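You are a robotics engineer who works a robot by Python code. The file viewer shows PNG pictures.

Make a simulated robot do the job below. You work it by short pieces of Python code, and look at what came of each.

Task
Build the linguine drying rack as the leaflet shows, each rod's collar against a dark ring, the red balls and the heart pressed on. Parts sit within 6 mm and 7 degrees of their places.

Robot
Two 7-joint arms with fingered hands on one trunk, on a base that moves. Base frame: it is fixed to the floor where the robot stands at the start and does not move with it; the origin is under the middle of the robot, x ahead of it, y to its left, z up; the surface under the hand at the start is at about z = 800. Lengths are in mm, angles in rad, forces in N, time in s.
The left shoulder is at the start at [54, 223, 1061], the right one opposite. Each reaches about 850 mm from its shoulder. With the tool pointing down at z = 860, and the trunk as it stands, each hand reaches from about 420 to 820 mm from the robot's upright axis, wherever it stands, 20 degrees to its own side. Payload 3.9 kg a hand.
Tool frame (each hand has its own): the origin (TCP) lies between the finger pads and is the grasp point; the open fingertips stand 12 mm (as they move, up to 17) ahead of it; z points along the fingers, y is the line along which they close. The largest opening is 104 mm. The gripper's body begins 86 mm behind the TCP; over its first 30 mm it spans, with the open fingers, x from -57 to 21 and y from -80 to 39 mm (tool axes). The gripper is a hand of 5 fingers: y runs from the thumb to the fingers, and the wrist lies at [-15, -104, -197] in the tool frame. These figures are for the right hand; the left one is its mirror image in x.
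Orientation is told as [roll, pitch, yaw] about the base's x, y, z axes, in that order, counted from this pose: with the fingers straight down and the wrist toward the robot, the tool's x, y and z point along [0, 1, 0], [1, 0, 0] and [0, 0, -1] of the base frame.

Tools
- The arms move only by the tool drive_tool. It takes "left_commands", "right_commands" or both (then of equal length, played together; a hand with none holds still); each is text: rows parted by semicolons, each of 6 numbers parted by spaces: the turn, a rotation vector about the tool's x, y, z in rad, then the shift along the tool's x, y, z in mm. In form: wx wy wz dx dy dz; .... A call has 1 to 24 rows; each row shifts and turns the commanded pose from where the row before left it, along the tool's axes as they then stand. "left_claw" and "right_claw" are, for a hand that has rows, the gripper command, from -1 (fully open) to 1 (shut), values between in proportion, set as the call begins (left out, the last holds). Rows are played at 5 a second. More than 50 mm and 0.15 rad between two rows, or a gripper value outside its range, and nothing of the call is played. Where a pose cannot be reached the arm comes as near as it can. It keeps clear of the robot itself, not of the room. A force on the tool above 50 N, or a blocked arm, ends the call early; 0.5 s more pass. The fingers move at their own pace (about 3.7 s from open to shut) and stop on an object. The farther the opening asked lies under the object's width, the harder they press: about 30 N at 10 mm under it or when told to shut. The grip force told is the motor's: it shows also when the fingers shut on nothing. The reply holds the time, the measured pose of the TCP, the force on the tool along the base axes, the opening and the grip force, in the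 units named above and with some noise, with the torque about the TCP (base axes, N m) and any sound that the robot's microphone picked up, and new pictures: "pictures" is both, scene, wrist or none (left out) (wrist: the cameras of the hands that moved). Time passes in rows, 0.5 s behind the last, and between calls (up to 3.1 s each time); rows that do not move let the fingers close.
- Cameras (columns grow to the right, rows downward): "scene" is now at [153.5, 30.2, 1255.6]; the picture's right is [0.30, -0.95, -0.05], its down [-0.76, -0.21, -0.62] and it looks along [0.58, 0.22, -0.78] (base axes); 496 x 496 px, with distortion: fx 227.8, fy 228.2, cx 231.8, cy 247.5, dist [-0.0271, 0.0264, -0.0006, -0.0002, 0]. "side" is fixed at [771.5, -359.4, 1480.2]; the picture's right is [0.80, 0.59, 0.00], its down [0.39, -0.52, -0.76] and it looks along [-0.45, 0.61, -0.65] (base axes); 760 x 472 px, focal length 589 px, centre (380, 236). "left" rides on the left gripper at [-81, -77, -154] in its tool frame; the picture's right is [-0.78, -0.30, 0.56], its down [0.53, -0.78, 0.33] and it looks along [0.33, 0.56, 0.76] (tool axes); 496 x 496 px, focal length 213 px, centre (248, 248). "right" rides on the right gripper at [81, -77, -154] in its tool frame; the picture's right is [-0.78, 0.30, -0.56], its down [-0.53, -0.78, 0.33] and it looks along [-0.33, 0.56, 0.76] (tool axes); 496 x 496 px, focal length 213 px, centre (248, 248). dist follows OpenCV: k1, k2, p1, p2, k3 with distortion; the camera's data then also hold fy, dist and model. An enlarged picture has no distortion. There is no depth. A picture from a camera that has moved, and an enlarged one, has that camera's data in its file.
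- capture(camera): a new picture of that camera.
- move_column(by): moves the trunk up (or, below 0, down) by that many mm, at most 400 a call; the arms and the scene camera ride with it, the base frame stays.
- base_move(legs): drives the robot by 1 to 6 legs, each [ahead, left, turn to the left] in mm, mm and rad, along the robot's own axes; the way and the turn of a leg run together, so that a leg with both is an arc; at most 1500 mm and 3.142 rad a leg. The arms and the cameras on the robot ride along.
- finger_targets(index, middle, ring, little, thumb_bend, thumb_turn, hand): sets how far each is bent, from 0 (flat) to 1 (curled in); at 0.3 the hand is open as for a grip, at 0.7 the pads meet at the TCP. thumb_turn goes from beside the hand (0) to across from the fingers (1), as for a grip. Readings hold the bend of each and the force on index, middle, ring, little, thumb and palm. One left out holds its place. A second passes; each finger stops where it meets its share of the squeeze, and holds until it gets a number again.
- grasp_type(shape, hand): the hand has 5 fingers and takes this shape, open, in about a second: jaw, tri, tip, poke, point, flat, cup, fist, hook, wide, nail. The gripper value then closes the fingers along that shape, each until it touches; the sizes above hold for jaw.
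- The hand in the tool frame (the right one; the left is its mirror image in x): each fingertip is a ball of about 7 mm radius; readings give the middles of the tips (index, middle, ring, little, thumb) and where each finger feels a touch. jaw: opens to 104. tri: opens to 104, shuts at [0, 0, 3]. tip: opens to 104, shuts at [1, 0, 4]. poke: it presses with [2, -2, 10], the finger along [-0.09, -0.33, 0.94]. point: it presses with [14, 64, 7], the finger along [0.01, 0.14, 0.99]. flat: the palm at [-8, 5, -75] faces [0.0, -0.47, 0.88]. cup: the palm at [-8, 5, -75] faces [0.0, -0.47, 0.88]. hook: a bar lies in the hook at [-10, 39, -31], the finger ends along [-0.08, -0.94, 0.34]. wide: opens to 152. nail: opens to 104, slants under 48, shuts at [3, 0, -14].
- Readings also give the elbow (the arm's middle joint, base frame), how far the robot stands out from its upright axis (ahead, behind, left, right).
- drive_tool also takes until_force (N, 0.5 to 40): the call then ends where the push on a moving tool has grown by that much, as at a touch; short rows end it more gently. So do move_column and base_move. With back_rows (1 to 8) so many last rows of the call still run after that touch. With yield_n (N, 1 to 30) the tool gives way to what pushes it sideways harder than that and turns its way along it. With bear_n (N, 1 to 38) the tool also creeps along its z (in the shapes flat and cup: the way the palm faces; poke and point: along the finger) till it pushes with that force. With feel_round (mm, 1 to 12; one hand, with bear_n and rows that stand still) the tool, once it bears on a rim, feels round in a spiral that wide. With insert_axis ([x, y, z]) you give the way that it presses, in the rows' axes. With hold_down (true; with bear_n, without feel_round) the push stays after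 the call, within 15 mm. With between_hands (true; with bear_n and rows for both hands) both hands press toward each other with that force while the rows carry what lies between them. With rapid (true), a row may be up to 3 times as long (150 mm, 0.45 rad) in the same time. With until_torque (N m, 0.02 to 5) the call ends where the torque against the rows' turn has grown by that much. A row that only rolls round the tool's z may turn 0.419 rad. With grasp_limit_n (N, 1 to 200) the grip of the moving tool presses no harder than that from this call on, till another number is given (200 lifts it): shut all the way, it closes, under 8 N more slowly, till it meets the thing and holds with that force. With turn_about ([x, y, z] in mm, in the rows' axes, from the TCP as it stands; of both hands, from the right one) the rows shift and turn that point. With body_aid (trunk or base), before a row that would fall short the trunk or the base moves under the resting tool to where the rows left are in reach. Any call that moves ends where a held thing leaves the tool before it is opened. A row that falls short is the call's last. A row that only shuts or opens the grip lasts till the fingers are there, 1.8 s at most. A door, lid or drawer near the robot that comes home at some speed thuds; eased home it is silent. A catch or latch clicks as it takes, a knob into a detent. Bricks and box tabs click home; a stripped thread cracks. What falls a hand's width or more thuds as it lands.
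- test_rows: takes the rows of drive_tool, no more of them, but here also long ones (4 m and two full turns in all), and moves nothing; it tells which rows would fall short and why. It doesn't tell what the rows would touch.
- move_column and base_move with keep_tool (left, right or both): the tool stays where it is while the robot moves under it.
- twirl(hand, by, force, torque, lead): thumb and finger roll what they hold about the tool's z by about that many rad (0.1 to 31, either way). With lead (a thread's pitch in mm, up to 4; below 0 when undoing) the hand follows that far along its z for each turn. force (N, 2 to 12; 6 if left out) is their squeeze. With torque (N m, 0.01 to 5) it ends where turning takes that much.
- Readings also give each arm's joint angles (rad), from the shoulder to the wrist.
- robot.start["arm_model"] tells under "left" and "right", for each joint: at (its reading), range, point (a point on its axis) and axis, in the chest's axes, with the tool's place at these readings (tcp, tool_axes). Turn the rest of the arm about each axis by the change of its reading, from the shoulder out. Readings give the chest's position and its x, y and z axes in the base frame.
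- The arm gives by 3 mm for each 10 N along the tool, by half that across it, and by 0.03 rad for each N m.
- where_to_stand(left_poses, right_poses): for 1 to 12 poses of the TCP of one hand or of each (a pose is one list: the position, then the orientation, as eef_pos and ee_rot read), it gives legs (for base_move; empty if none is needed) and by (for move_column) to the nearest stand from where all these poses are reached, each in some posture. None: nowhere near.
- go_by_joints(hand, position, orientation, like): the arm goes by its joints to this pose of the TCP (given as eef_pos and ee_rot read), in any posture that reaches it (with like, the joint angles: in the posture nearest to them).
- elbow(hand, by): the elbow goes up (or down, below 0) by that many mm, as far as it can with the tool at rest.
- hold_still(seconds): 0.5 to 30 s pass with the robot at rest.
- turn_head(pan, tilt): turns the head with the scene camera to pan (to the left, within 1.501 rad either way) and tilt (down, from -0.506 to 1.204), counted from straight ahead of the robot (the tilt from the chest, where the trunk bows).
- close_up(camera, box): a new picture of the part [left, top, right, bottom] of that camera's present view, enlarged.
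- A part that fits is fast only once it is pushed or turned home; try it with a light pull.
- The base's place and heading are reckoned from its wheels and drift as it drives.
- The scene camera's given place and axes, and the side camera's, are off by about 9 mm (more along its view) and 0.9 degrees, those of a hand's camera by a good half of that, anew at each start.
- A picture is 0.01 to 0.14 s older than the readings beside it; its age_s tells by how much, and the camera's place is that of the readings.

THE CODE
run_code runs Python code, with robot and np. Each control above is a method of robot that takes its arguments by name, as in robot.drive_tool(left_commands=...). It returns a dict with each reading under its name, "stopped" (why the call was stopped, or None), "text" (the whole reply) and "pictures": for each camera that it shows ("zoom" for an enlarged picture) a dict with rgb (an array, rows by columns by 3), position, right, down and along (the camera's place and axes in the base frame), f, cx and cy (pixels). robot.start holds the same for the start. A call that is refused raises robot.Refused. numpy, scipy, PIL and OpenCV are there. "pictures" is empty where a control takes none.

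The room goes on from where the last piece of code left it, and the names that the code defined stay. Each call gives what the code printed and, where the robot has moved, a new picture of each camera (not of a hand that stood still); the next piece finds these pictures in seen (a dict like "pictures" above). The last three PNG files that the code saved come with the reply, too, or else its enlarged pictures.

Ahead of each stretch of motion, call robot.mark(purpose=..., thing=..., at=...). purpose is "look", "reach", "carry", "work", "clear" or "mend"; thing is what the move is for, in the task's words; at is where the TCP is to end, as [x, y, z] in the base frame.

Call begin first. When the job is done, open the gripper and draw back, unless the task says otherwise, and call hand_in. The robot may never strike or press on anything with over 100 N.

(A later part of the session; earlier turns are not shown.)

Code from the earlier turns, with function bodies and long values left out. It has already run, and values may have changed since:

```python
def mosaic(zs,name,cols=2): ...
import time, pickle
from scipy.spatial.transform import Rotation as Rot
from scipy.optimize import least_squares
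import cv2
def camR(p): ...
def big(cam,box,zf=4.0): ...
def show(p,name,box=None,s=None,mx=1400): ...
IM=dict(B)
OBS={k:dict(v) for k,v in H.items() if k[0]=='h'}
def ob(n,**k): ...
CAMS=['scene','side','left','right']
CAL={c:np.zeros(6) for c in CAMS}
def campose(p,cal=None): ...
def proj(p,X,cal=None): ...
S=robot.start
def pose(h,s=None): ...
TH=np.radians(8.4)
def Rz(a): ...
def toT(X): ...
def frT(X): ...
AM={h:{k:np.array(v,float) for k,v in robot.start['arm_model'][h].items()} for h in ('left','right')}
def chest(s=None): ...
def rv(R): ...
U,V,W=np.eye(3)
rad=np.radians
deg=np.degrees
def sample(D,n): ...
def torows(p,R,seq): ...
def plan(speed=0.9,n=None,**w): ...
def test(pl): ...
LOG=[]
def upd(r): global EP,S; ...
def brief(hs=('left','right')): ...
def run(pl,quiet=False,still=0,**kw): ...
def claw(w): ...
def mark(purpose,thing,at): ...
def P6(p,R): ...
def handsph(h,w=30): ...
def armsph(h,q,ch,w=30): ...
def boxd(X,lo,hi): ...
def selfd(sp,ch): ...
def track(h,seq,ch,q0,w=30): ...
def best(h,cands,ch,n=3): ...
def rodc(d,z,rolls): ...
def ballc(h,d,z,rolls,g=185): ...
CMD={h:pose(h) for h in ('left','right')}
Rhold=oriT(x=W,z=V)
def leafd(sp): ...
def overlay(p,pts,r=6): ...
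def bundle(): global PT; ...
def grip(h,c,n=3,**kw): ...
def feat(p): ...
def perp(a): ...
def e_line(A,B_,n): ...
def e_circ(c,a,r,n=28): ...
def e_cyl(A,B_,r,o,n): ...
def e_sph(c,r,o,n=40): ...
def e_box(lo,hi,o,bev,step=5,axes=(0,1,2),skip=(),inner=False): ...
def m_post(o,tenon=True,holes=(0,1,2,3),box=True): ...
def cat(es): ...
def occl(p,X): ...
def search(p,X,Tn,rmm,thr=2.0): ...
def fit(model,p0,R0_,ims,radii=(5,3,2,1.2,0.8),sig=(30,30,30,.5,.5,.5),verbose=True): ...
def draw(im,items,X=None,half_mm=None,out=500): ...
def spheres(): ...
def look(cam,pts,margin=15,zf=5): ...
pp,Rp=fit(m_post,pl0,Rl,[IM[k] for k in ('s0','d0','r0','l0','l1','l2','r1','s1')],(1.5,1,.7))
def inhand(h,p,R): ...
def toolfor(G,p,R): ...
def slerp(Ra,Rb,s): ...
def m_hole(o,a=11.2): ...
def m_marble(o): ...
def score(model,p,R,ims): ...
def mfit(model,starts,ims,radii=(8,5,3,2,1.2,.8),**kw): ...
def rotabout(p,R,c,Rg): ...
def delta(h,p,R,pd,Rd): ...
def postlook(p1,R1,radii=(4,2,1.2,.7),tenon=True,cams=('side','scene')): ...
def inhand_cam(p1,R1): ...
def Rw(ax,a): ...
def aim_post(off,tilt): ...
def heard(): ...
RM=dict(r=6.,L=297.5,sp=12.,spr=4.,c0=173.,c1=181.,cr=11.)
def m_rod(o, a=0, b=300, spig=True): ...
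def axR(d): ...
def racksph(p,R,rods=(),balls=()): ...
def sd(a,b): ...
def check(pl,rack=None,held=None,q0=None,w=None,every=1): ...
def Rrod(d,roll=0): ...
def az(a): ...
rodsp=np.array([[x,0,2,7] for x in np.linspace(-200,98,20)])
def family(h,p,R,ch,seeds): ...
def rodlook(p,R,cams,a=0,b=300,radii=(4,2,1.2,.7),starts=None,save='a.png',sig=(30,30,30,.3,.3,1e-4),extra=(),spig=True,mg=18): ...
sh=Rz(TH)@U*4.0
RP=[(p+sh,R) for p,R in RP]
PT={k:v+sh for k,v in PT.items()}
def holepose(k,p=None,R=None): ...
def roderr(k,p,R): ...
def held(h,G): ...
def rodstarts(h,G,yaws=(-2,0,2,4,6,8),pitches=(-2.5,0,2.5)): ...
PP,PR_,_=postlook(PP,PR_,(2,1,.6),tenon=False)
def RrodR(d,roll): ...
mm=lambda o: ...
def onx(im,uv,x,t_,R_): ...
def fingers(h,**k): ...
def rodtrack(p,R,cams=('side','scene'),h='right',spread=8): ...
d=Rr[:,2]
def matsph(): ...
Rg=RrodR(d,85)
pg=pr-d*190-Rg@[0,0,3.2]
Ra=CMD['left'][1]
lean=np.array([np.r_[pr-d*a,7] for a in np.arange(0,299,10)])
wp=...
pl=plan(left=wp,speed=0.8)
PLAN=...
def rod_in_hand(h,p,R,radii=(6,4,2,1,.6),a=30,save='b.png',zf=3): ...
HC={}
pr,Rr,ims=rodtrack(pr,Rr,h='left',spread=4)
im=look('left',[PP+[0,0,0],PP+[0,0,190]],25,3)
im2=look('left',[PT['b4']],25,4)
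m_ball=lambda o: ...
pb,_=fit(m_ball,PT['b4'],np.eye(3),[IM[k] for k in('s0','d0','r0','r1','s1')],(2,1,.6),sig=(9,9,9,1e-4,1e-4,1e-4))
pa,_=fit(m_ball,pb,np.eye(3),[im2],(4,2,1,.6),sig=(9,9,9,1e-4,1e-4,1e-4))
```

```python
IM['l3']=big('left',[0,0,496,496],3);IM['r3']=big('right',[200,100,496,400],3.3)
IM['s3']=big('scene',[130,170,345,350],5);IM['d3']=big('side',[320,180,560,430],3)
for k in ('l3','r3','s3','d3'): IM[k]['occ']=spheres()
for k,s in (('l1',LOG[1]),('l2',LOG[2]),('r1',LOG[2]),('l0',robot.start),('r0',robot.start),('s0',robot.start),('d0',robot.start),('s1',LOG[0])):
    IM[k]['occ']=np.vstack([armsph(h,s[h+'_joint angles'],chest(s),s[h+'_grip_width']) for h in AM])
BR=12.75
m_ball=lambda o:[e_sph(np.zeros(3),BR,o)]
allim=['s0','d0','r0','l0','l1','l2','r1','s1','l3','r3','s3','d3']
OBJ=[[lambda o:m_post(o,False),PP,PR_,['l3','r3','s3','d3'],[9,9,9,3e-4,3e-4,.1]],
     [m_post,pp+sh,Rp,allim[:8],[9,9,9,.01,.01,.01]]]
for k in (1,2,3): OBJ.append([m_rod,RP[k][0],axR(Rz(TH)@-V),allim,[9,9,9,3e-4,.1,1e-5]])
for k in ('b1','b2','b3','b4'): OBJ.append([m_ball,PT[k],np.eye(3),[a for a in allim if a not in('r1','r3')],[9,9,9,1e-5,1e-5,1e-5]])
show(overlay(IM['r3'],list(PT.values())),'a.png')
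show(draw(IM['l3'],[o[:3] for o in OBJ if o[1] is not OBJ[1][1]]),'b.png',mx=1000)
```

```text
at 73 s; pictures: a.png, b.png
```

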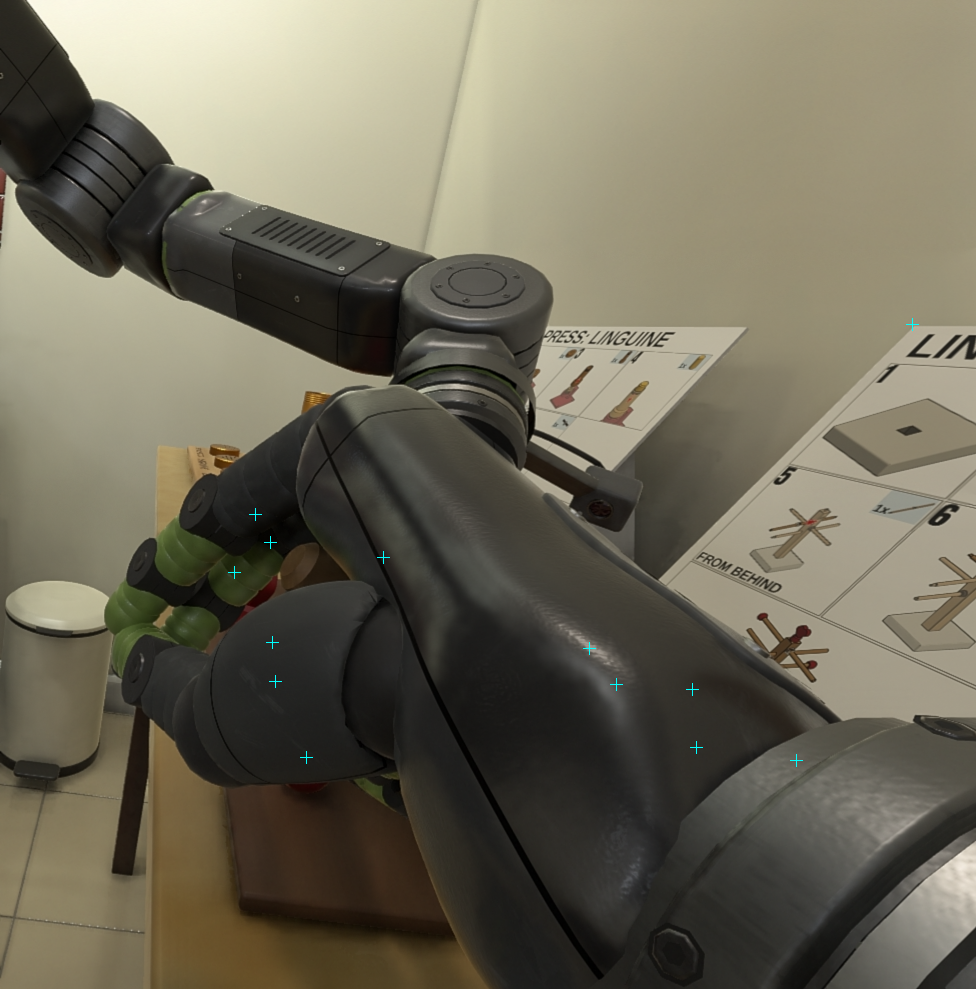

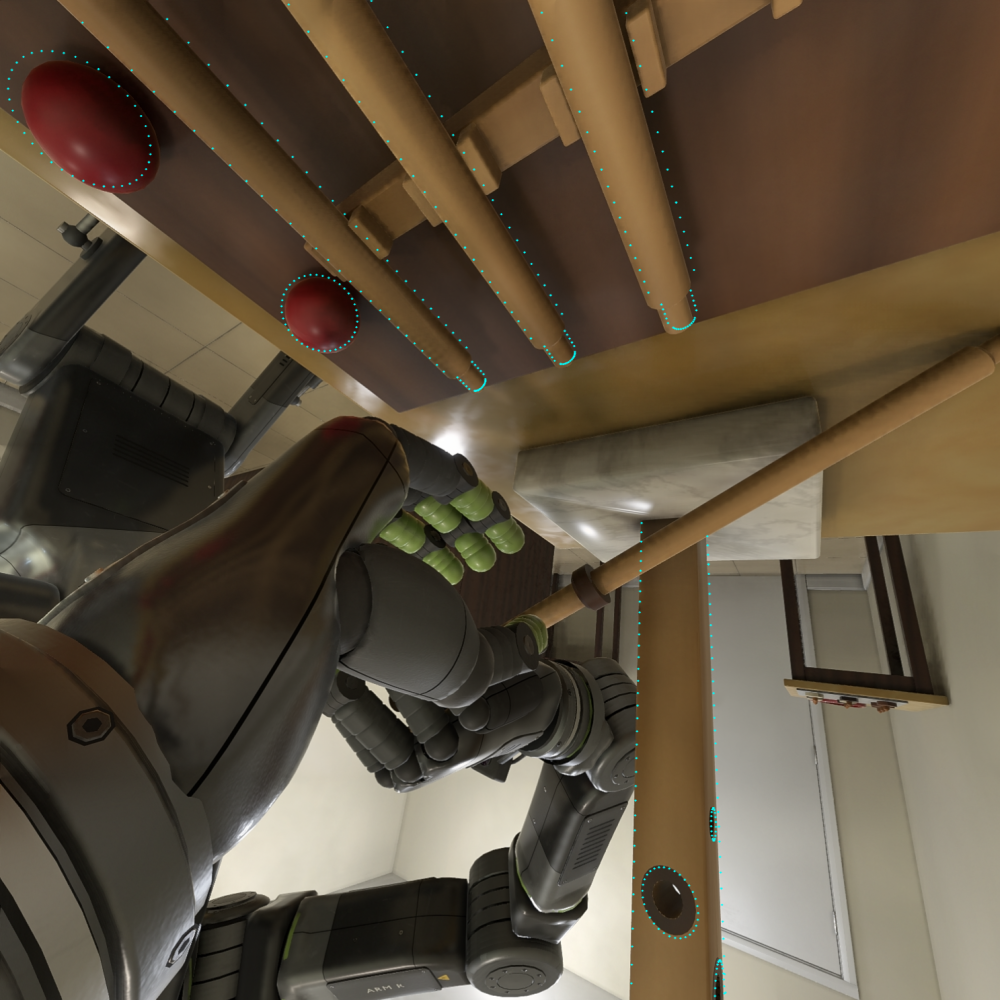

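```python
ob('LTL',r3=(912.5,326))
def jointBA(OBJ,sT=0.01,sR=0.01,radii=(3,1.5,.8),apply=True):
    names=[n for n in OBS if len(OBS[n])>1 and n[0] in 'Lsh'];ks=sorted({k for o in OBJ for k in o[3]})
    cal0={c:CAL[c].copy() for c in CAMS}
    x=np.r_[np.concatenate([CAL[c] for c in CAMS]),np.zeros(6*len(OBJ)),np.array([PT[n] for n in names]).ravel(),np.zeros(6*len(ks))]
    i1=24+6*len(OBJ);i2=i1+3*len(names)
    def cal_of(x,k):
        c=IM[k]['cam'];v=x[6*CAMS.index(c):][:6]
        return {c:v+x[i2+6*ks.index(k):][:6] if k in ks else v}
    def op(x,j): v=x[24+6*j:][:6];return OBJ[j][1]+OBJ[j][2]@v[:3],OBJ[j][2]@cv2.Rodrigues(v[3:].copy())[0]
    for rmm in radii:
        dat={k:[] for k in ks}
        for j,o in enumerate(OBJ):
            p,R=op(x,j)
            for k in o[3]:
                CAL.update(cal_of(x,k));im=IM[k];P,Tn=cat(o[0]((campose(im)[0]-p)@R));ok,u,n,sc=search(im,p+P@R.T,Tn@R.T,rmm)
                if ok.sum()>3: dat[k].append((j,P[ok],u[ok],n[ok],sc[ok]))
        fs=max(.15,rmm/4)
        def res(x):
            ops=[op(x,j) for j in range(len(OBJ))];r=[]
            for k in ks:
                if not dat[k]: continue
                X=np.vstack([ops[j][0]+P@ops[j][1].T for j,P,*_ in dat[k]]);u,n,sc=[np.concatenate([a[i] for a in dat[k]]) for i in (2,3,4)]
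                e=((proj(IM[k],X,cal_of(x,k))-u)*n).sum(1)/sc;res.med[k]=round(float(np.median(abs(e))),2)
                r.append(np.sign(e)*fs*np.sqrt(np.log1p((e/fs)**2))/0.4)
            X=dict(zip(names,x[i1:i2].reshape(-1,3)))
            for k in {k for n in names for k in OBS[n]}:
                nn=[n for n in names if k in OBS[n]];r.append(((proj(IM[k],np.array([X[n] for n in nn]),cal_of(x,k))-np.array([OBS[n][k] for n in nn]))/0.8).ravel())
            for i,c in enumerate(CAMS): r.append(x[6*i:6*i+6]/((1 if i<2 else .55)*np.array([4.5,4.5,7,9,9,9])))
            for j,o in enumerate(OBJ): r.append(x[24+6*j:][:6]/np.array(o[4]))
            for i,k in enumerate(ks): r.append(x[i2+6*i:][:6]/(np.array([sT]*3+[sR]*3) if k[0]!='d' else .01))
            return np.concatenate(r)
        res.med={}
        sol=least_squares(res,x,x_scale='jac',max_nfev=12);x=sol.x
    res(x);print('cost',sol.cost,res.med);sdv=np.sqrt(np.diag(np.linalg.inv(sol.jac.T@sol.jac)))
    for i,c in enumerate(CAMS): print(c,x[6*i:6*i+6],sdv[6*i:6*i+6]);CAL[c]=x[6*i:6*i+6].copy() if apply else cal0[c]
    if sT>.05: print({k:x[i2+6*i:][:6].round(1).tolist() for i,k in enumerate(ks) if k[0]!='d'})
    for j in range(len(OBJ)): print(j,toT(op(x,j)[0]))
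    return [op(x,j) for j in range(len(OBJ))],dict(zip(names,x[i1:i2].reshape(-1,3)))
OBJ[0][2]=Rz(np.arctan2(PR_[1,0],PR_[0,0]))
t=time.time();o1=jointBA(OBJ,apply=False);print(time.time()-t);o2=jointBA(OBJ,0.6,1.5,apply=False)
```

```text
cost 806.624546808185 {'d0': 0.18, 'd3': 0.18, 'l0': 0.1, 'l1': 0.15, 'l2': 0.35, 'l3': 0.18, 'r0': 0.11, 'r1': 0.17, 's0': 0.11, 's1': 0.16, 's3': 0.25}
scene [-7.47 -2.    4.99  3.35 -5.35  1.73] [0.29 0.12 0.16 0.18 0.34 0.28]
side [-0.11  4.77  3.87  4.95 -7.77 -0.3 ] [0.29 0.3  0.27 0.31 0.36 0.37]
left [ -1.04  -2.9    6.29 -10.25  -1.81   2.64] [0.16 0.11 0.1  0.32 0.22 0.28]
right [ 3.15 -5.34 -2.14  0.99  0.47 -7.48] [0.25 0.13 0.15 0.2  0.47 0.35]
0 [ -1.12   1.04 827.02]
1 [128.1  440.34 835.01]
2 [ 37.2  160.71 825.33]
3 [ -0.52 160.91 825.16]
4 [-38.35 160.66 825.26]
5 [-82.84 446.6  817.45]
6 [-73.09 325.81 817.91]
7 [-79.22 277.36 817.64]
8 [-76.65 209.6  817.72]
11.88115668296814
cost 628.0781376393455 {'d0': 0.18, 'd3': 0.17, 'l0': 0.1, 'l1': 0.07, 'l2': 0.09, 'l3': 0.07, 'r0': 0.08, 'r1': 0.13, 's0': 0.11, 's1': 0.11, 's3': 0.14}
scene [-7.13 -1.55  5.63  4.39 -5.65  3.37] [0.77 0.63 0.58 1.05 1.06 1.09]
side [-1.53  4.52  3.26  4.97 -5.76  0.98] [0.72 0.67 0.46 0.43 0.8  0.72]
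left [-0.58 -2.46  4.93 -5.89 -5.34  2.84] [0.55 0.45 0.46 1.09 1.01 1.01]
right [ 2.8  -5.31 -2.46 -0.42  1.71 -5.37] [0.6  0.57 0.55 1.05 1.09 1.12]
{'l0': [0.4, 0.2, 0.6, -1.2, 0.3, 0.8], 'l1': [0.3, -0.3, 0.4, -0.2, -0.6, -0.3], 'l2': [0.0, -0.1, -0.4, 0.5, -0.5, 0.6], 'l3': [-0.8, 0.1, -0.5, 0.4, 0.3, -0.8], 'r0': [-0.0, -0.1, -0.2, -0.2, -0.2, 1.1], 'r1': [0.1, -0.6, 0.2, 1.0, -0.0, -0.4], 'r3': [-0.0, -0.3, -0.0, 0.8, 0.1, -0.9], 's0': [0.1, -0.1, -0.3, 0.2, -0.6, 0.1], 's1': [0.0, 0.4, 0.3, 0.3, 0.1, 0.2], 's3': [-0.2, -0.1, 0.0, -0.9, 0.5, 0.1]}
0 [ -1.57   1.24 827.07]
1 [128.96 440.15 835.3 ]
2 [ 37.49 160.82 825.51]
3 [ -0.28 161.02 825.43]
4 [-38.13 160.92 825.55]
5 [-82.12 446.84 817.7 ]
6 [-72.53 326.04 818.01]
7 [-78.7  277.6  817.69]
8 [-76.31 209.91 817.83]
at 73 s; pictures: none, as the robot has not moved
```

```python
ops,pts=jointBA(OBJ,0.45,0.9);PT.update(pts)
PP,PR_=ops[0];ph=PP.copy();Rh=PR_.copy()
for k in (1,2,3): RP[k]=ops[1+k]
for i,k in enumerate(('b1','b2','b3','b4')): PT[k]=ops[5+i][0]
HC['left']=(np.array([-80.8,-77.3,-154.2]),Rot.from_rotvec(rad(np.array([-.05,-.06,0]))).as_matrix()@HC['left'][1])
HC['right']=(np.array([80.8,-77.3,-154.2]),HC['right'][1])
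def tpose(h,im=None):
    im=im or robot.capture(camera=h)['pictures'][h];Rt=camR(im)@HC[h][1].T;return np.array(im['position'])-Rt@HC[h][0],Rt
def intool(h,p,R):
    t_,R_=tpose(h);a=(p-t_)@R_;d_=R[:,2]@R_;print('  static: in tool at x=0',a-d_*a[0]/d_[0],'from tip %.1f'%(a[0]/d_[0]),'yaw %.2f pitch %.2f'%(deg(d_[1]),deg(d_[2])))
    return a-d_*a[0]/d_[0]
pr,Rr=fit(m_rod,pr,Rr,ims,(2,1,.6),sig=(30,30,30,.3,.3,1e-4));print(toT(pr))
a1=intool('left',pr,Rr)
G=rod_in_hand('left',pr,Rr,a=70,zf=5)
```

```text
cost 635.4103711562389 {'d0': 0.18, 'd3': 0.17, 'l0': 0.1, 'l1': 0.08, 'l2': 0.09, 'l3': 0.07, 'r0': 0.08, 'r1': 0.13, 's0': 0.1, 's1': 0.12, 's3': 0.14}
scene [-6.94 -1.6   5.63  4.36 -5.8   3.03] [0.63 0.53 0.46 0.83 0.81 0.74]
side [-1.25  4.54  3.06  4.83 -6.12  0.71] [0.56 0.55 0.39 0.39 0.63 0.59]
left [-0.55 -2.53  5.01 -6.28 -5.21  2.48] [0.43 0.35 0.35 0.81 0.76 0.71]
right [ 3.03 -5.55 -2.45 -0.53  1.49 -5.7 ] [0.48 0.44 0.42 0.78 0.81 0.8 ]
{'l0': [0.4, 0.3, 0.6, -0.8, 0.2, 0.6], 'l1': [0.2, -0.3, 0.4, -0.1, -0.5, -0.4], 'l2': [-0.0, -0.2, -0.4, 0.4, -0.1, 0.3], 'l3': [-0.7, 0.1, -0.5, 0.4, 0.3, -0.5], 'r0': [-0.0, -0.0, -0.1, -0.2, -0.1, 0.7], 'r1': [0.1, -0.7, 0.2, 0.8, 0.0, -0.2], 'r3': [-0.0, -0.2, -0.0, 0.4, 0.1, -0.4], 's0': [0.0, -0.1, -0.3, 0.2, -0.5, 0.0], 's1': [0.0, 0.2, 0.3, 0.1, 0.1, 0.2], 's3': [-0.1, 0.0, 0.0, -0.7, 0.3, -0.0]}
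0 [ -1.43   1.12 827.06]
1 [128.94 440.08 835.23]
2 [ 37.59 160.7  825.45]
3 [ -0.19 160.9  825.37]
4 [-38.05 160.76 825.49]
5 [-82.15 446.72 817.57]
6 [-72.51 325.91 817.89]
7 [-78.67 277.45 817.59]
8 [-76.25 209.75 817.78]
  fit [('side', 124, 0.11), ('scene', 131, 0.1)] d [0.82 0.1  0.52] [0.01 0.01 0.  ]
[129.4   89.99 801.68]
  static: in tool at x=0 [ 0.   -8.49 31.71] from tip 194.2 yaw 1.76 pitch 0.25
  fit [('left', 114, 0.05)] d [ 1.51  0.39 -0.89] [ 0.15 -0.18 -0.  ]
  in tool at x=0 [ 0.   -7.8  33.92] from tip 193.3 yaw 1.63 pitch 0.05
at 73 s; pictures: b.png
```

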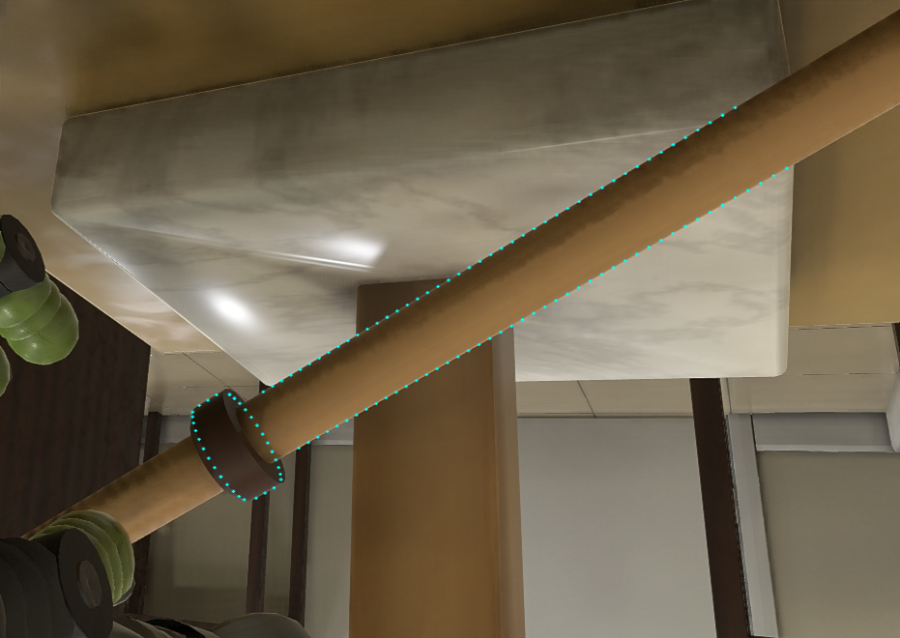

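```python
c,Rc=CMD['left']
run(plan(left=[(c+Rc@[-3,-6.5,12],Rc@Rz(rad(-1.2))),(c+Rc@[-4,-7.8,29.2],Rc@Rz(rad(-1.6)))],n=5),left_claw=claw(21))
def rod_both(h,p,R,cams=('side','scene'),a=70):
    p,R,ims=rodlook(p,R,list(cams),radii=(5,3,2,1,.6));print('tip',toT(p),'tail',toT(p-298*R[:,2]))
    intool(h,p,R);G=rod_in_hand(h,p,R,a=a,zf=3);return p,R,G
pr,Rr,G=rod_both('left',pr,Rr);print(S['left_fingertips'],S['right_finger forces'])
```

```text
t 75.0 stopped: None
  > left joints allow a turn about the tool's z of: [3.84, -1.396]
  left T [-35.21  84.88 897.  ] err [-1.28  1.76  0.7 ] [ 0.26 -0.42 -0.18] F [-0.37  0.26 -0.1 ] M [ 0.02 -0.01  0.  ]
    w 22.8 gf 0.0 ff [0.0, 0.0, 0.0, 0.0, 0.0, 0.0] q [ 0.84  0.66 -1.19  1.39  1.99 -1.09  2.33] elb [-212.  475. 1083.]
  fit [('side', 127, 0.1), ('scene', 103, 0.13)] d [ 1.15 -0.04  0.36] [0.16 0.36 0.  ]
tip [129.8   88.86 801.56] tail [-129.01   77.76  948.86]
  static: in tool at x=0 [0.   0.59 2.58] from tip 190.7 yaw 0.22 pitch 0.74
  fit [('left', 115, 0.08)] d [ 1.97  0.64 -1.79] [ 0.32 -0.37 -0.  ]
  in tool at x=0 [0.   1.94 5.94] from tip 188.9 yaw -0.06 pitch 0.33
[[-5.9, 18.1, 3.8], [10.5, 17.8, 4.3], [27.7, 18.2, -0.1], [41.9, 20.1, -11.8], [0.0, -19.1, 3.2]] [0.0, 0.0, 0.1, 0.3, 0.1, 0.0]
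at 75 s; pictures: scene, left, side, a.png, b.png
```

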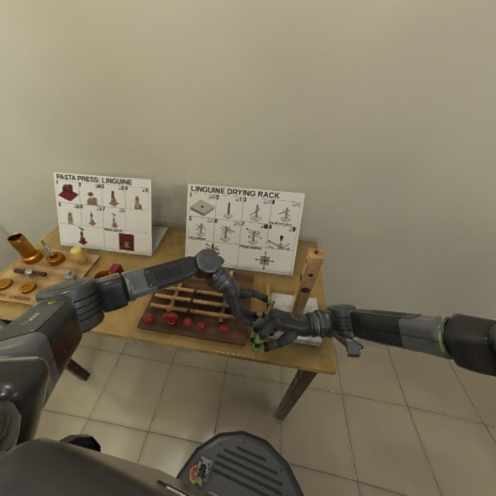

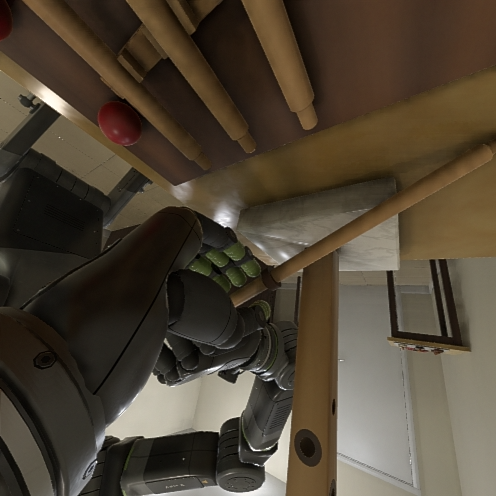

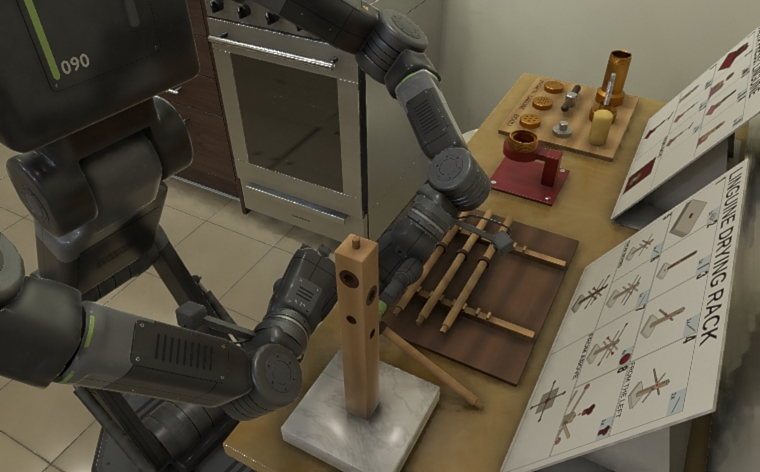

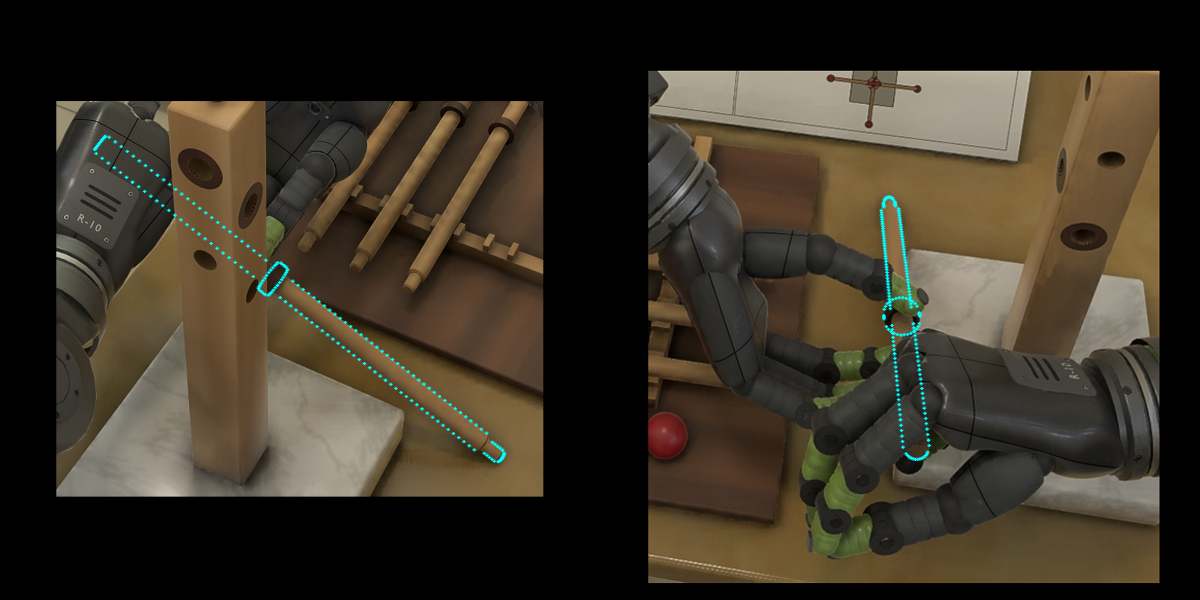

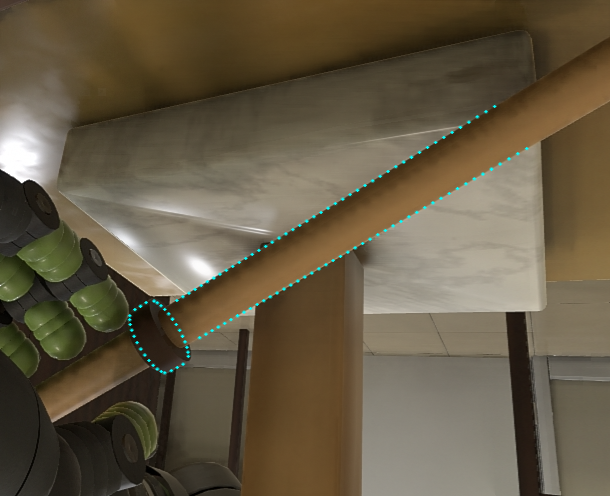

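```python
def touches(h): print(S[h+'_fingertips'],[l for l in S['text'].split('\n') if l.startswith(h+'_touch')])
c,Rc=CMD['left']
run({'left':[(c+Rc@[0,1.5,0],Rc)]*4},left_claw=1.0,grasp_limit_n=6);touches('left')
G=rod_in_hand('left',pr,Rr,a=70,zf=3)
for i in range(2):
    upd(robot.hold_still(seconds=0.7));brief(['left']);touches('left')
    G=rod_in_hand('left',pr,Rr,a=70,zf=3)
```

```text
t 76.3 stopped: None
  > left joints allow a turn about the tool's z of: [3.84, -1.396]
  left T [-34.27  84.44 895.8 ] err [0.42 1.22 0.8 ] [ 0.2  -0.41 -0.27] F [-0.44  0.47  0.6 ] M [-0.03 -0.01  0.  ]
    w 6.2 gf 5.7 ff [2.3, 2.6, 0.8, 0.0, 6.2, 0.0] q [ 0.83  0.66 -1.19  1.39  1.99 -1.08  2.32] elb [-213.  478. 1082.]
[[-6.1, 10.8, 3.5], [11.3, 9.7, 5.0], [26.9, 9.6, -0.8], [42.1, 5.7, -11.8], [-0.2, -12.6, 2.8]] ['left_touch: [[-6.1, 4.1, 4.0], [10.6, 3.8, 2.9], [27.9, 4.4, 1.6], -, [-0.6, -7.9, 3.2]]']
  fit [('left', 115, 0.03)] d [ 9.38  0.8  -1.19] [-0.36  0.93  0.  ]
  in tool at x=0 [ 0.   -0.89  7.39] from tip 188.3 yaw 0.58 pitch 1.63
t 77.0 stopped: None
  left T [-34.37  84.46 895.8 ] err [0.32 1.24 0.8 ] [ 0.19 -0.52 -0.27] F [-0.32  0.55 -0.3 ] M [-0.04 -0.05  0.  ]
    w 6.3 gf 6.2 ff [3.1, 2.8, 1.0, 0.1, 6.9, 0.0] q [ 0.83  0.66 -1.19  1.39  1.99 -1.08  2.32] elb [-213.  478. 1082.]
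[[-7.5, 9.0, 4.1], [11.4, 8.7, 4.0], [27.4, 8.3, -0.1], [42.1, 5.7, -11.8], [-0.2, -12.6, 2.8]] ['left_touch: [[-6.6, 4.9, 3.8], [10.1, 4.2, 3.7], [27.8, 4.4, 1.9], -, [0.2, -8.2, 3.2]]']
  fit [('left', 113, 0.04)] d [ 9.12  0.76 -1.13] [-0.34  0.86  0.  ]
  in tool at x=0 [ 0.   -0.91  7.41] from tip 188.3 yaw 0.61 pitch 1.52
t 77.8 stopped: None
  left T [-34.37  84.46 895.7 ] err [0.32 1.24 0.7 ] [ 0.25 -0.53 -0.17] F [-0.31 -0.06 -0.3 ] M [-0.05 -0.03 -0.01]
    w 6.3 gf 6.3 ff [3.1, 2.8, 0.9, 0.1, 7.0, 0.0] q [ 0.83  0.66 -1.19  1.39  1.99 -1.08  2.32] elb [-213.  478. 1082.]
[[-7.5, 9.0, 4.1], [11.4, 8.7, 4.0], [27.4, 8.3, -0.1], [42.1, 5.7, -11.8], [-0.2, -12.6, 2.8]] ['left_touch: [[-7.9, 4.1, 4.1], [11.1, 3.9, 4.3], [27.8, 3.3, 1.9], -, [0.6, -8.2, 3.8]]']
  fit [('left', 115, 0.04)] d [ 9.18  0.82 -1.01] [-0.35  0.9  -0.  ]
  in tool at x=0 [ 0.   -0.95  7.33] from tip 188.4 yaw 0.61 pitch 1.57
at 78 s; pictures: scene, left, side, b.png
```

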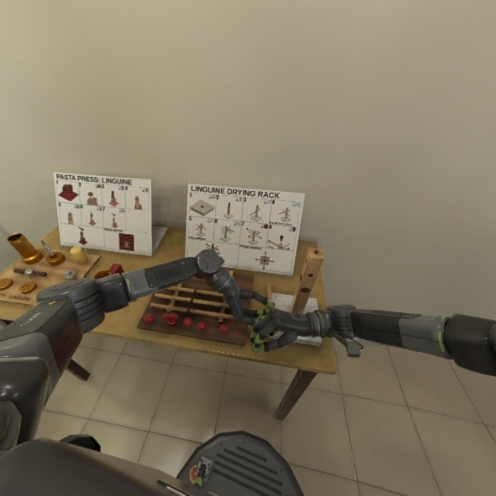

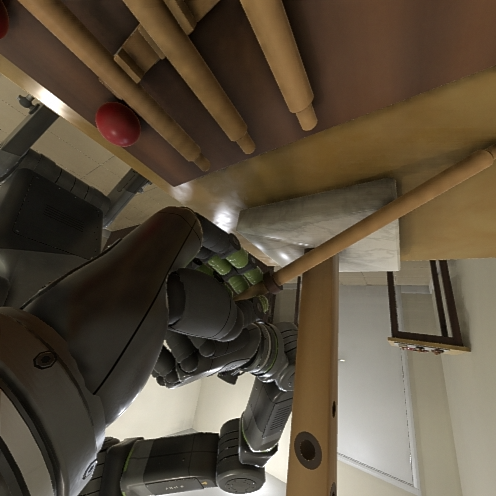

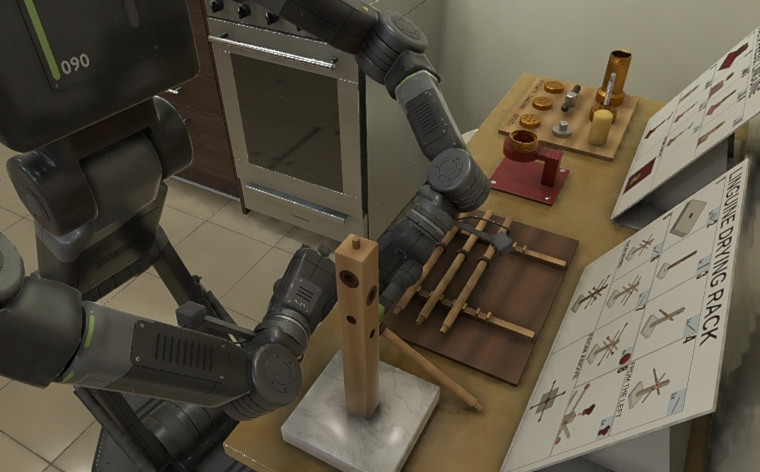

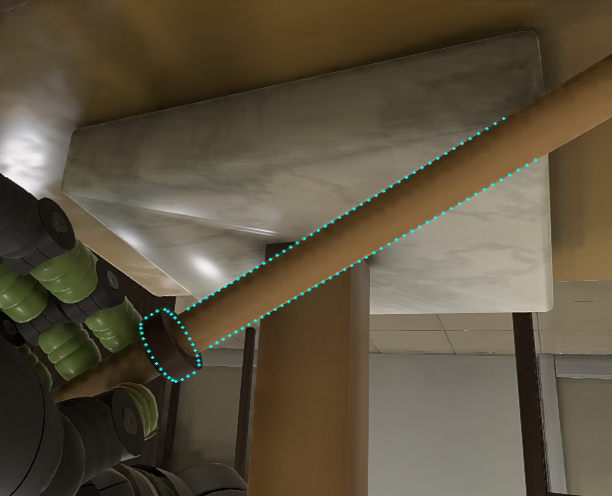

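```python
RM['r']=5.9
def rod_in_hand(h,p,R,radii=(6,4,2,1,.6),a=30,save='b.png',zf=3,starts=None):
    im=look(h,[p-R[:,2]*a,p-R[:,2]*195],16 if starts is None else 30,zf);im['occ']=None
    m=lambda o:e_cyl(-W*a,-W*160,5.89,o,45)+e_cyl(-W*168,-W*172,9.9,o,3)+m_rod(o,165,175)[-2:]
    pa,Ra_=mfit(m,starts,[im],sig=(30,30,30,.3,.3,1e-4)) if starts else fit(m,p,R,[im],radii,sig=(30,30,30,.3,.3,1e-4))
    t_,Rt=tpose(h,im)
    A=(pa-t_)@Rt;d_=Ra_[:,2]@Rt
    print('  in tool at x=0',A-d_*A[0]/d_[0],'from tip %.1f'%(A[0]/d_[0]),'yaw %.2f pitch %.2f'%(deg(d_[1]),deg(d_[2])))
    if save: show(draw(im,[(m,pa,Ra_)]),save,mx=700)
    return (A,Rt.T@Ra_)
def held(h,G):
    t_,R_=tpose(h);return t_+R_@G[0],R_@G[1]
def inhand(h,p,R):
    t,Rt=tpose(h);return (p-t)@Rt,Rt.T@R
G=rod_in_hand('left',*held('left',G),a=70)
pr,Rr=held('left',G);d=Rr[:,2]
c,Rc=CMD['right']
lean=np.array([np.r_[pr-d*a,7] for a in np.arange(0,299,10)])
pl=plan(right=[(c-d*72,Rc),(frT([-205,20,950]),slerp(Rc,Rhold,0.15))],speed=0.45)
check(pl,np.vstack([racksph(PP,PR_),lean]),w={'right':40})
if 'every row' in test(pl)['text']:
    mark('clear','rod',frT([-205,20,950]))
    run(pl,right_claw=claw(54));brief(['left']);touches('left');print(S['right_bend'])
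    G=rod_in_hand('left',*held('left',G),a=70)
```

```text
fit [('left', 118, 0.04)] d [-4.22 -2.54  0.91] [ 0.48 -0.77  0.  ]
  in tool at x=0 [ 0.   -1.71  5.56] from tip 189.4 yaw 0.21 pitch 0.75
0 r [-166.0, 109.0, 916.0] e0 m0.14 self216 leaf254 low887 rack-20 arms16
1 r [-182.0, 109.0, 924.0] e0 m0.17 self208 leaf271 low896 rack-21 arms30
2 r [-199.0, 108.0, 934.0] e0 m0.20 self190 leaf290 low905 rack-10 arms48
3 r [-216.0, 107.0, 944.0] e0 m0.21 self173 leaf309 low915 rack8 arms66
4 r [-220.0, 94.0, 949.0] e0 m0.22 self169 leaf321 low920 rack17 arms73
5 r [-218.0, 74.0, 949.0] e0 m0.22 self172 leaf328 low917 rack20 arms77
6 r [-215.0, 55.0, 950.0] e0 m0.21 self178 leaf335 low913 rack20 arms78
7 r [-211.0, 37.0, 950.0] e0 m0.20 self186 leaf341 low909 rack26 arms81
8 r [-207.0, 26.0, 950.0] e0 m0.19 self192 leaf337 low907 rack32 arms85
9 r [-205.0, 20.0, 950.0] e0 m0.18 self196 leaf335 low906 rack37 arms86
{'right': array([ 1.4 ,  0.63, -2.34,  1.56, -2.68, -1.11, -1.94])}
every row is in reach
right fingertips at the last pose, as now bent (base frame): [[285.0, -35.0, 956.0], [297.0, -33.0, 945.0], [341.0, -84.0, 958.0], [352.0, -84.0, 952.0], [288.0, -42.0, 948.0]]
t 80.2 stopped: None
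  > right joints allow a turn about the tool's z of: [1.222, -1.222]
  right T [-203.54   21.09  950.6 ] err [1.46 1.09 0.6 ] [-0.27 -0.2  -0.37] F [-0.41 -0.04  0.2 ] M [-0.01  0.   -0.02]
    w 53.0 gf 0.0 ff [0.1, 0.1, 0.0, 0.0, 0.0, 0.1] q [ 1.39  0.64 -2.32  1.57 -2.7  -1.09 -1.93] elb [-270. -340. 1193.]
t 80.2 stopped: None
  > right joints allow a turn about the tool's z of: [1.222, -1.222]
  left T [-34.61  84.19 895.7 ] err [0.07 0.97 0.7 ] [ 0.25 -0.53 -0.23] F [-1.15 -0.24 -0.2 ] M [ 0.02 -0.04  0.02]
    w 6.3 gf 6.2 ff [2.7, 2.8, 1.0, 0.0, 6.8, 0.1] q [ 0.83  0.66 -1.19  1.39  1.99 -1.08  2.32] elb [-212.  475. 1082.]
[[-5.5, 8.6, 3.8], [11.4, 8.7, 4.0], [27.4, 8.3, -0.1], [42.1, 5.7, -11.8], [-0.2, -12.6, 2.8]] ['left_touch: [[-6.9, 4.1, 3.8], [11.3, 4.4, 4.2], [26.7, 4.0, 1.8], -, [0.4, -8.4, 3.6]]']
[0.49, 0.49, 0.49, 0.49, 0.5, 1.0]
  fit [('left', 114, 0.07)] d [-3.75 -0.91 -1.4 ] [ 0.47 -1.46  0.  ]
  in tool at x=0 [ 0.   -1.18  6.68] from tip 188.0 yaw -0.09 pitch -0.76
at 80 s; pictures: scene, right, side, b.png
```

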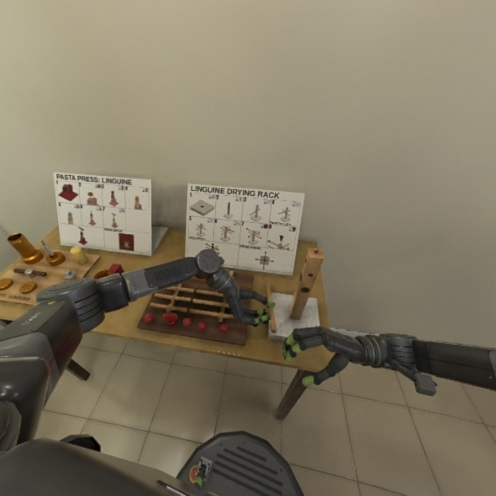

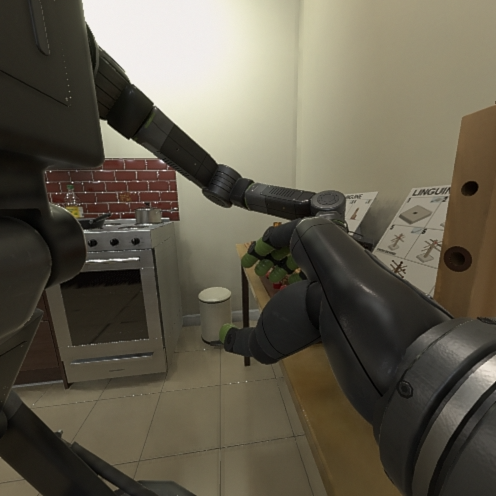

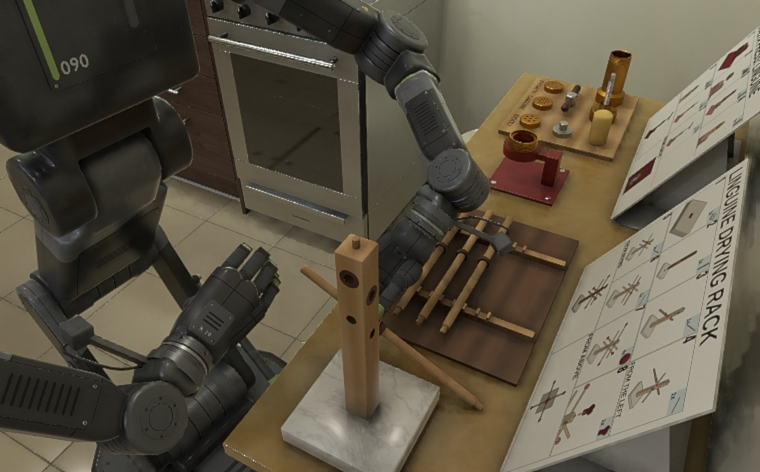

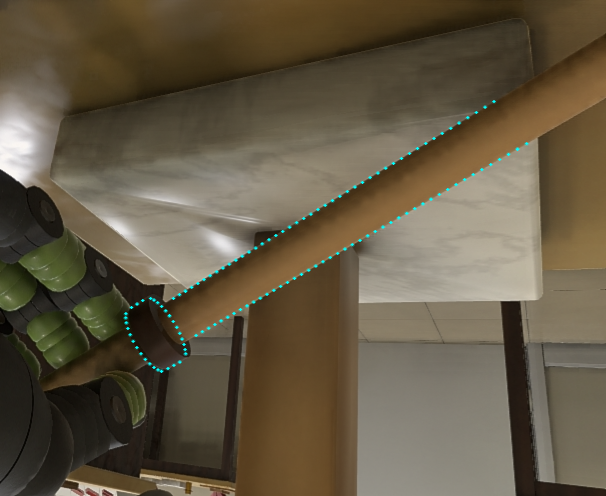

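```python
pT=toT(PP);c,Rc=CMD['right'];Ra=CMD['left'][1];Rf=Rrod(U,100)
HOLD=frT([pT[0]-0.5,pT[1]-2.5,928])
pl=plan(right=[(frT([-130,-55,942]),slerp(Rc,Rhold,0.5)),(frT([-10,-65,930]),Rhold),(HOLD,Rhold)],
        left=[(frT([-70,90,950]),slerp(Ra,Rf,0.6)),(frT([-215,70,976]),Rf),(frT([-233,6,977]),Rf)],speed=0.7)
check(pl,racksph(PP,PR_),held={'left':rodsp+[10,-2,2,0]},every=2)
if 'every row' in test(pl)['text']:
    mark('carry','rod',frT([-40,4,977]))
    run(pl);touches('left')
    p,R=held('left',G)
    p,R,ims=rodlook(p,R,['side','scene','left'],starts=rodstarts('left',G,(-2,0,2),(-2,0,2)),mg=25)
    roderr(0,p,R);intool('left',p,R)
    t_,R_=tpose('right');print('post in right tool',(PP+[0,0,t_[2]-PP[2]]-t_)@R_)
```

```text
0 l [-35.0, 84.0, 900.0] e0 m0.70 self218 leaf134 low859 rack54 | held: rack53 leaf39 low805 other28 | r [-201.0, 12.0, 950.0] e0 m0.18 self199 leaf330 low901 rack88 arms86
2 l [-43.0, 88.0, 923.0] e0 m0.74 self220 leaf160 low879 rack61 | held: rack56 leaf60 low849 other49 | r [-181.0, -19.0, 947.0] e0 m0.23 self222 leaf312 low885 rack77 arms93
4 l [-62.0, 90.0, 945.0] e0 m0.77 self214 leaf195 low899 rack72 | held: rack58 leaf93 low894 other82 | r [-156.0, -44.0, 945.0] e0 m0.29 self246 leaf291 low871 rack69 arms100
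6 l [-102.0, 89.0, 960.0] e0 m0.61 self192 leaf244 low913 rack97 | held: rack56 leaf142 low930 other103 | r [-125.0, -56.0, 942.0] e0 m0.37 self256 leaf267 low862 rack63 arms106
8 l [-148.0, 84.0, 968.0] e0 m0.44 self158 leaf292 low920 rack132 | held: rack52 leaf191 low951 other110 | r [-91.0, -60.0, 938.0] e0 m0.44 self254 leaf240 low857 rack44 arms129
10 l [-194.0, 77.0, 974.0] e0 m0.30 self114 leaf337 low925 rack170 | held: rack45 leaf239 low967 other112 | r [-53.0, -63.0, 935.0] e0 m0.50 self251 leaf214 low856 rack30 arms154
12 l [-226.0, 49.0, 977.0] e0 m0.23 self77 leaf367 low927 rack194 | held: rack28 leaf269 low972 other101 | r [-8.0, -61.0, 930.0] e0 m0.55 self244 leaf182 low857 rack34 arms192
14 l [-233.0, 13.0, 977.0] e0 m0.24 self58 leaf373 low928 rack193 | held: rack14 leaf275 low973 other48 | r [-2.0, -11.0, 928.0] e0 m0.61 self231 leaf157 low855 rack5 arms175
15 l [-233.0, 6.0, 977.0] e0 m0.25 self51 leaf373 low928 rack187 | held: rack14 leaf276 low973 other38 | r [-2.0, -1.0, 928.0] e0 m0.62 self228 leaf154 low855 rack4 arms172
{'right': array([ 1.08,  0.6 , -1.95,  1.25, -2.18, -0.76, -1.31]), 'left': array([ 0.16,  0.64, -0.87,  2.26,  0.99, -0.79,  2.65])}
every row is in reach
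left fingertips at the last pose, as now bent (base frame): [[270.0, -63.0, 969.0], [254.0, -66.0, 969.0], [237.0, -64.0, 968.0], [221.0, -54.0, 969.0], [264.0, -60.0, 990.0]]
right fingertips at the last pose, as now bent (base frame): [[527.0, -23.0, 936.0], [527.0, -23.0, 919.0], [528.0, -27.0, 903.0], [531.0, -38.0, 887.0], [458.0, -34.0, 929.0]]
t 83.9 stopped: None
  > left joints allow a turn about the tool's z of: [6.283, -2.094]
  > right joints allow a turn about the tool's z of: [1.745, -0.873]
  right T [ -2.14   0.85 930.  ] err [-0.21  2.23  2.  ] [-0.27 -0.23  0.19] F [-0.23 -0.17 -0.2 ] M [ 0.01 -0.02  0.02]
    w 53.0 gf 0.1 ff [0.1, 0.0, 0.0, 0.0, 0.0, 0.1] q [ 1.16  0.57 -2.1   1.25 -2.04 -0.83 -1.37] elb [-278. -316. 1138.]
  left T [-234.36    6.13  977.9 ] err [-1.36  0.13  0.9 ] [ 0.1  -0.05  0.21] F [ 0.22 -0.54 -0.5 ] M [-0.03  0.01  0.02]
    w 6.2 gf 5.6 ff [3.9, 2.6, 0.2, 0.1, 6.3, 0.0] q [ 0.32  0.72 -1.06  2.26  0.93 -0.65  2.8 ] elb [-325.  513. 1017.]
[[-6.3, 10.4, 3.7], [11.4, 8.7, 4.0], [27.8, 7.8, 0.4], [42.1, 5.7, -11.8], [-0.2, -12.6, 2.8]] ['left_touch: [[-6.1, 4.9, 3.6], [11.2, 3.6, 3.9], -, -, [-0.1, -6.8, 2.9]]']
  scores [np.float64(0.54), np.float64(0.54), np.float64(0.53), np.float64(0.53), np.float64(0.53), np.float64(0.53), np.float64(0.53), np.float64(0.28), np.float64(0.27)]
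  fit [('side', 184, 0.12), ('scene', 178, 0.52), ('left', 125, 0.26)] d [ 0.01 -0.    0.  ] [-0.  0. -0.]
rod tip depth -28.7 side -3.22 up -9.49 | at mouth side -3.79 up -11.24 | angle side -1.15 up -3.49
  static: in tool at x=0 [ 0.   -1.23  4.53] from tip 188.6 yaw 3.84 pitch 0.79
post in right tool [0.   1.39 0.77]
at 84 s; pictures: scene, right, left, side, a.png
```

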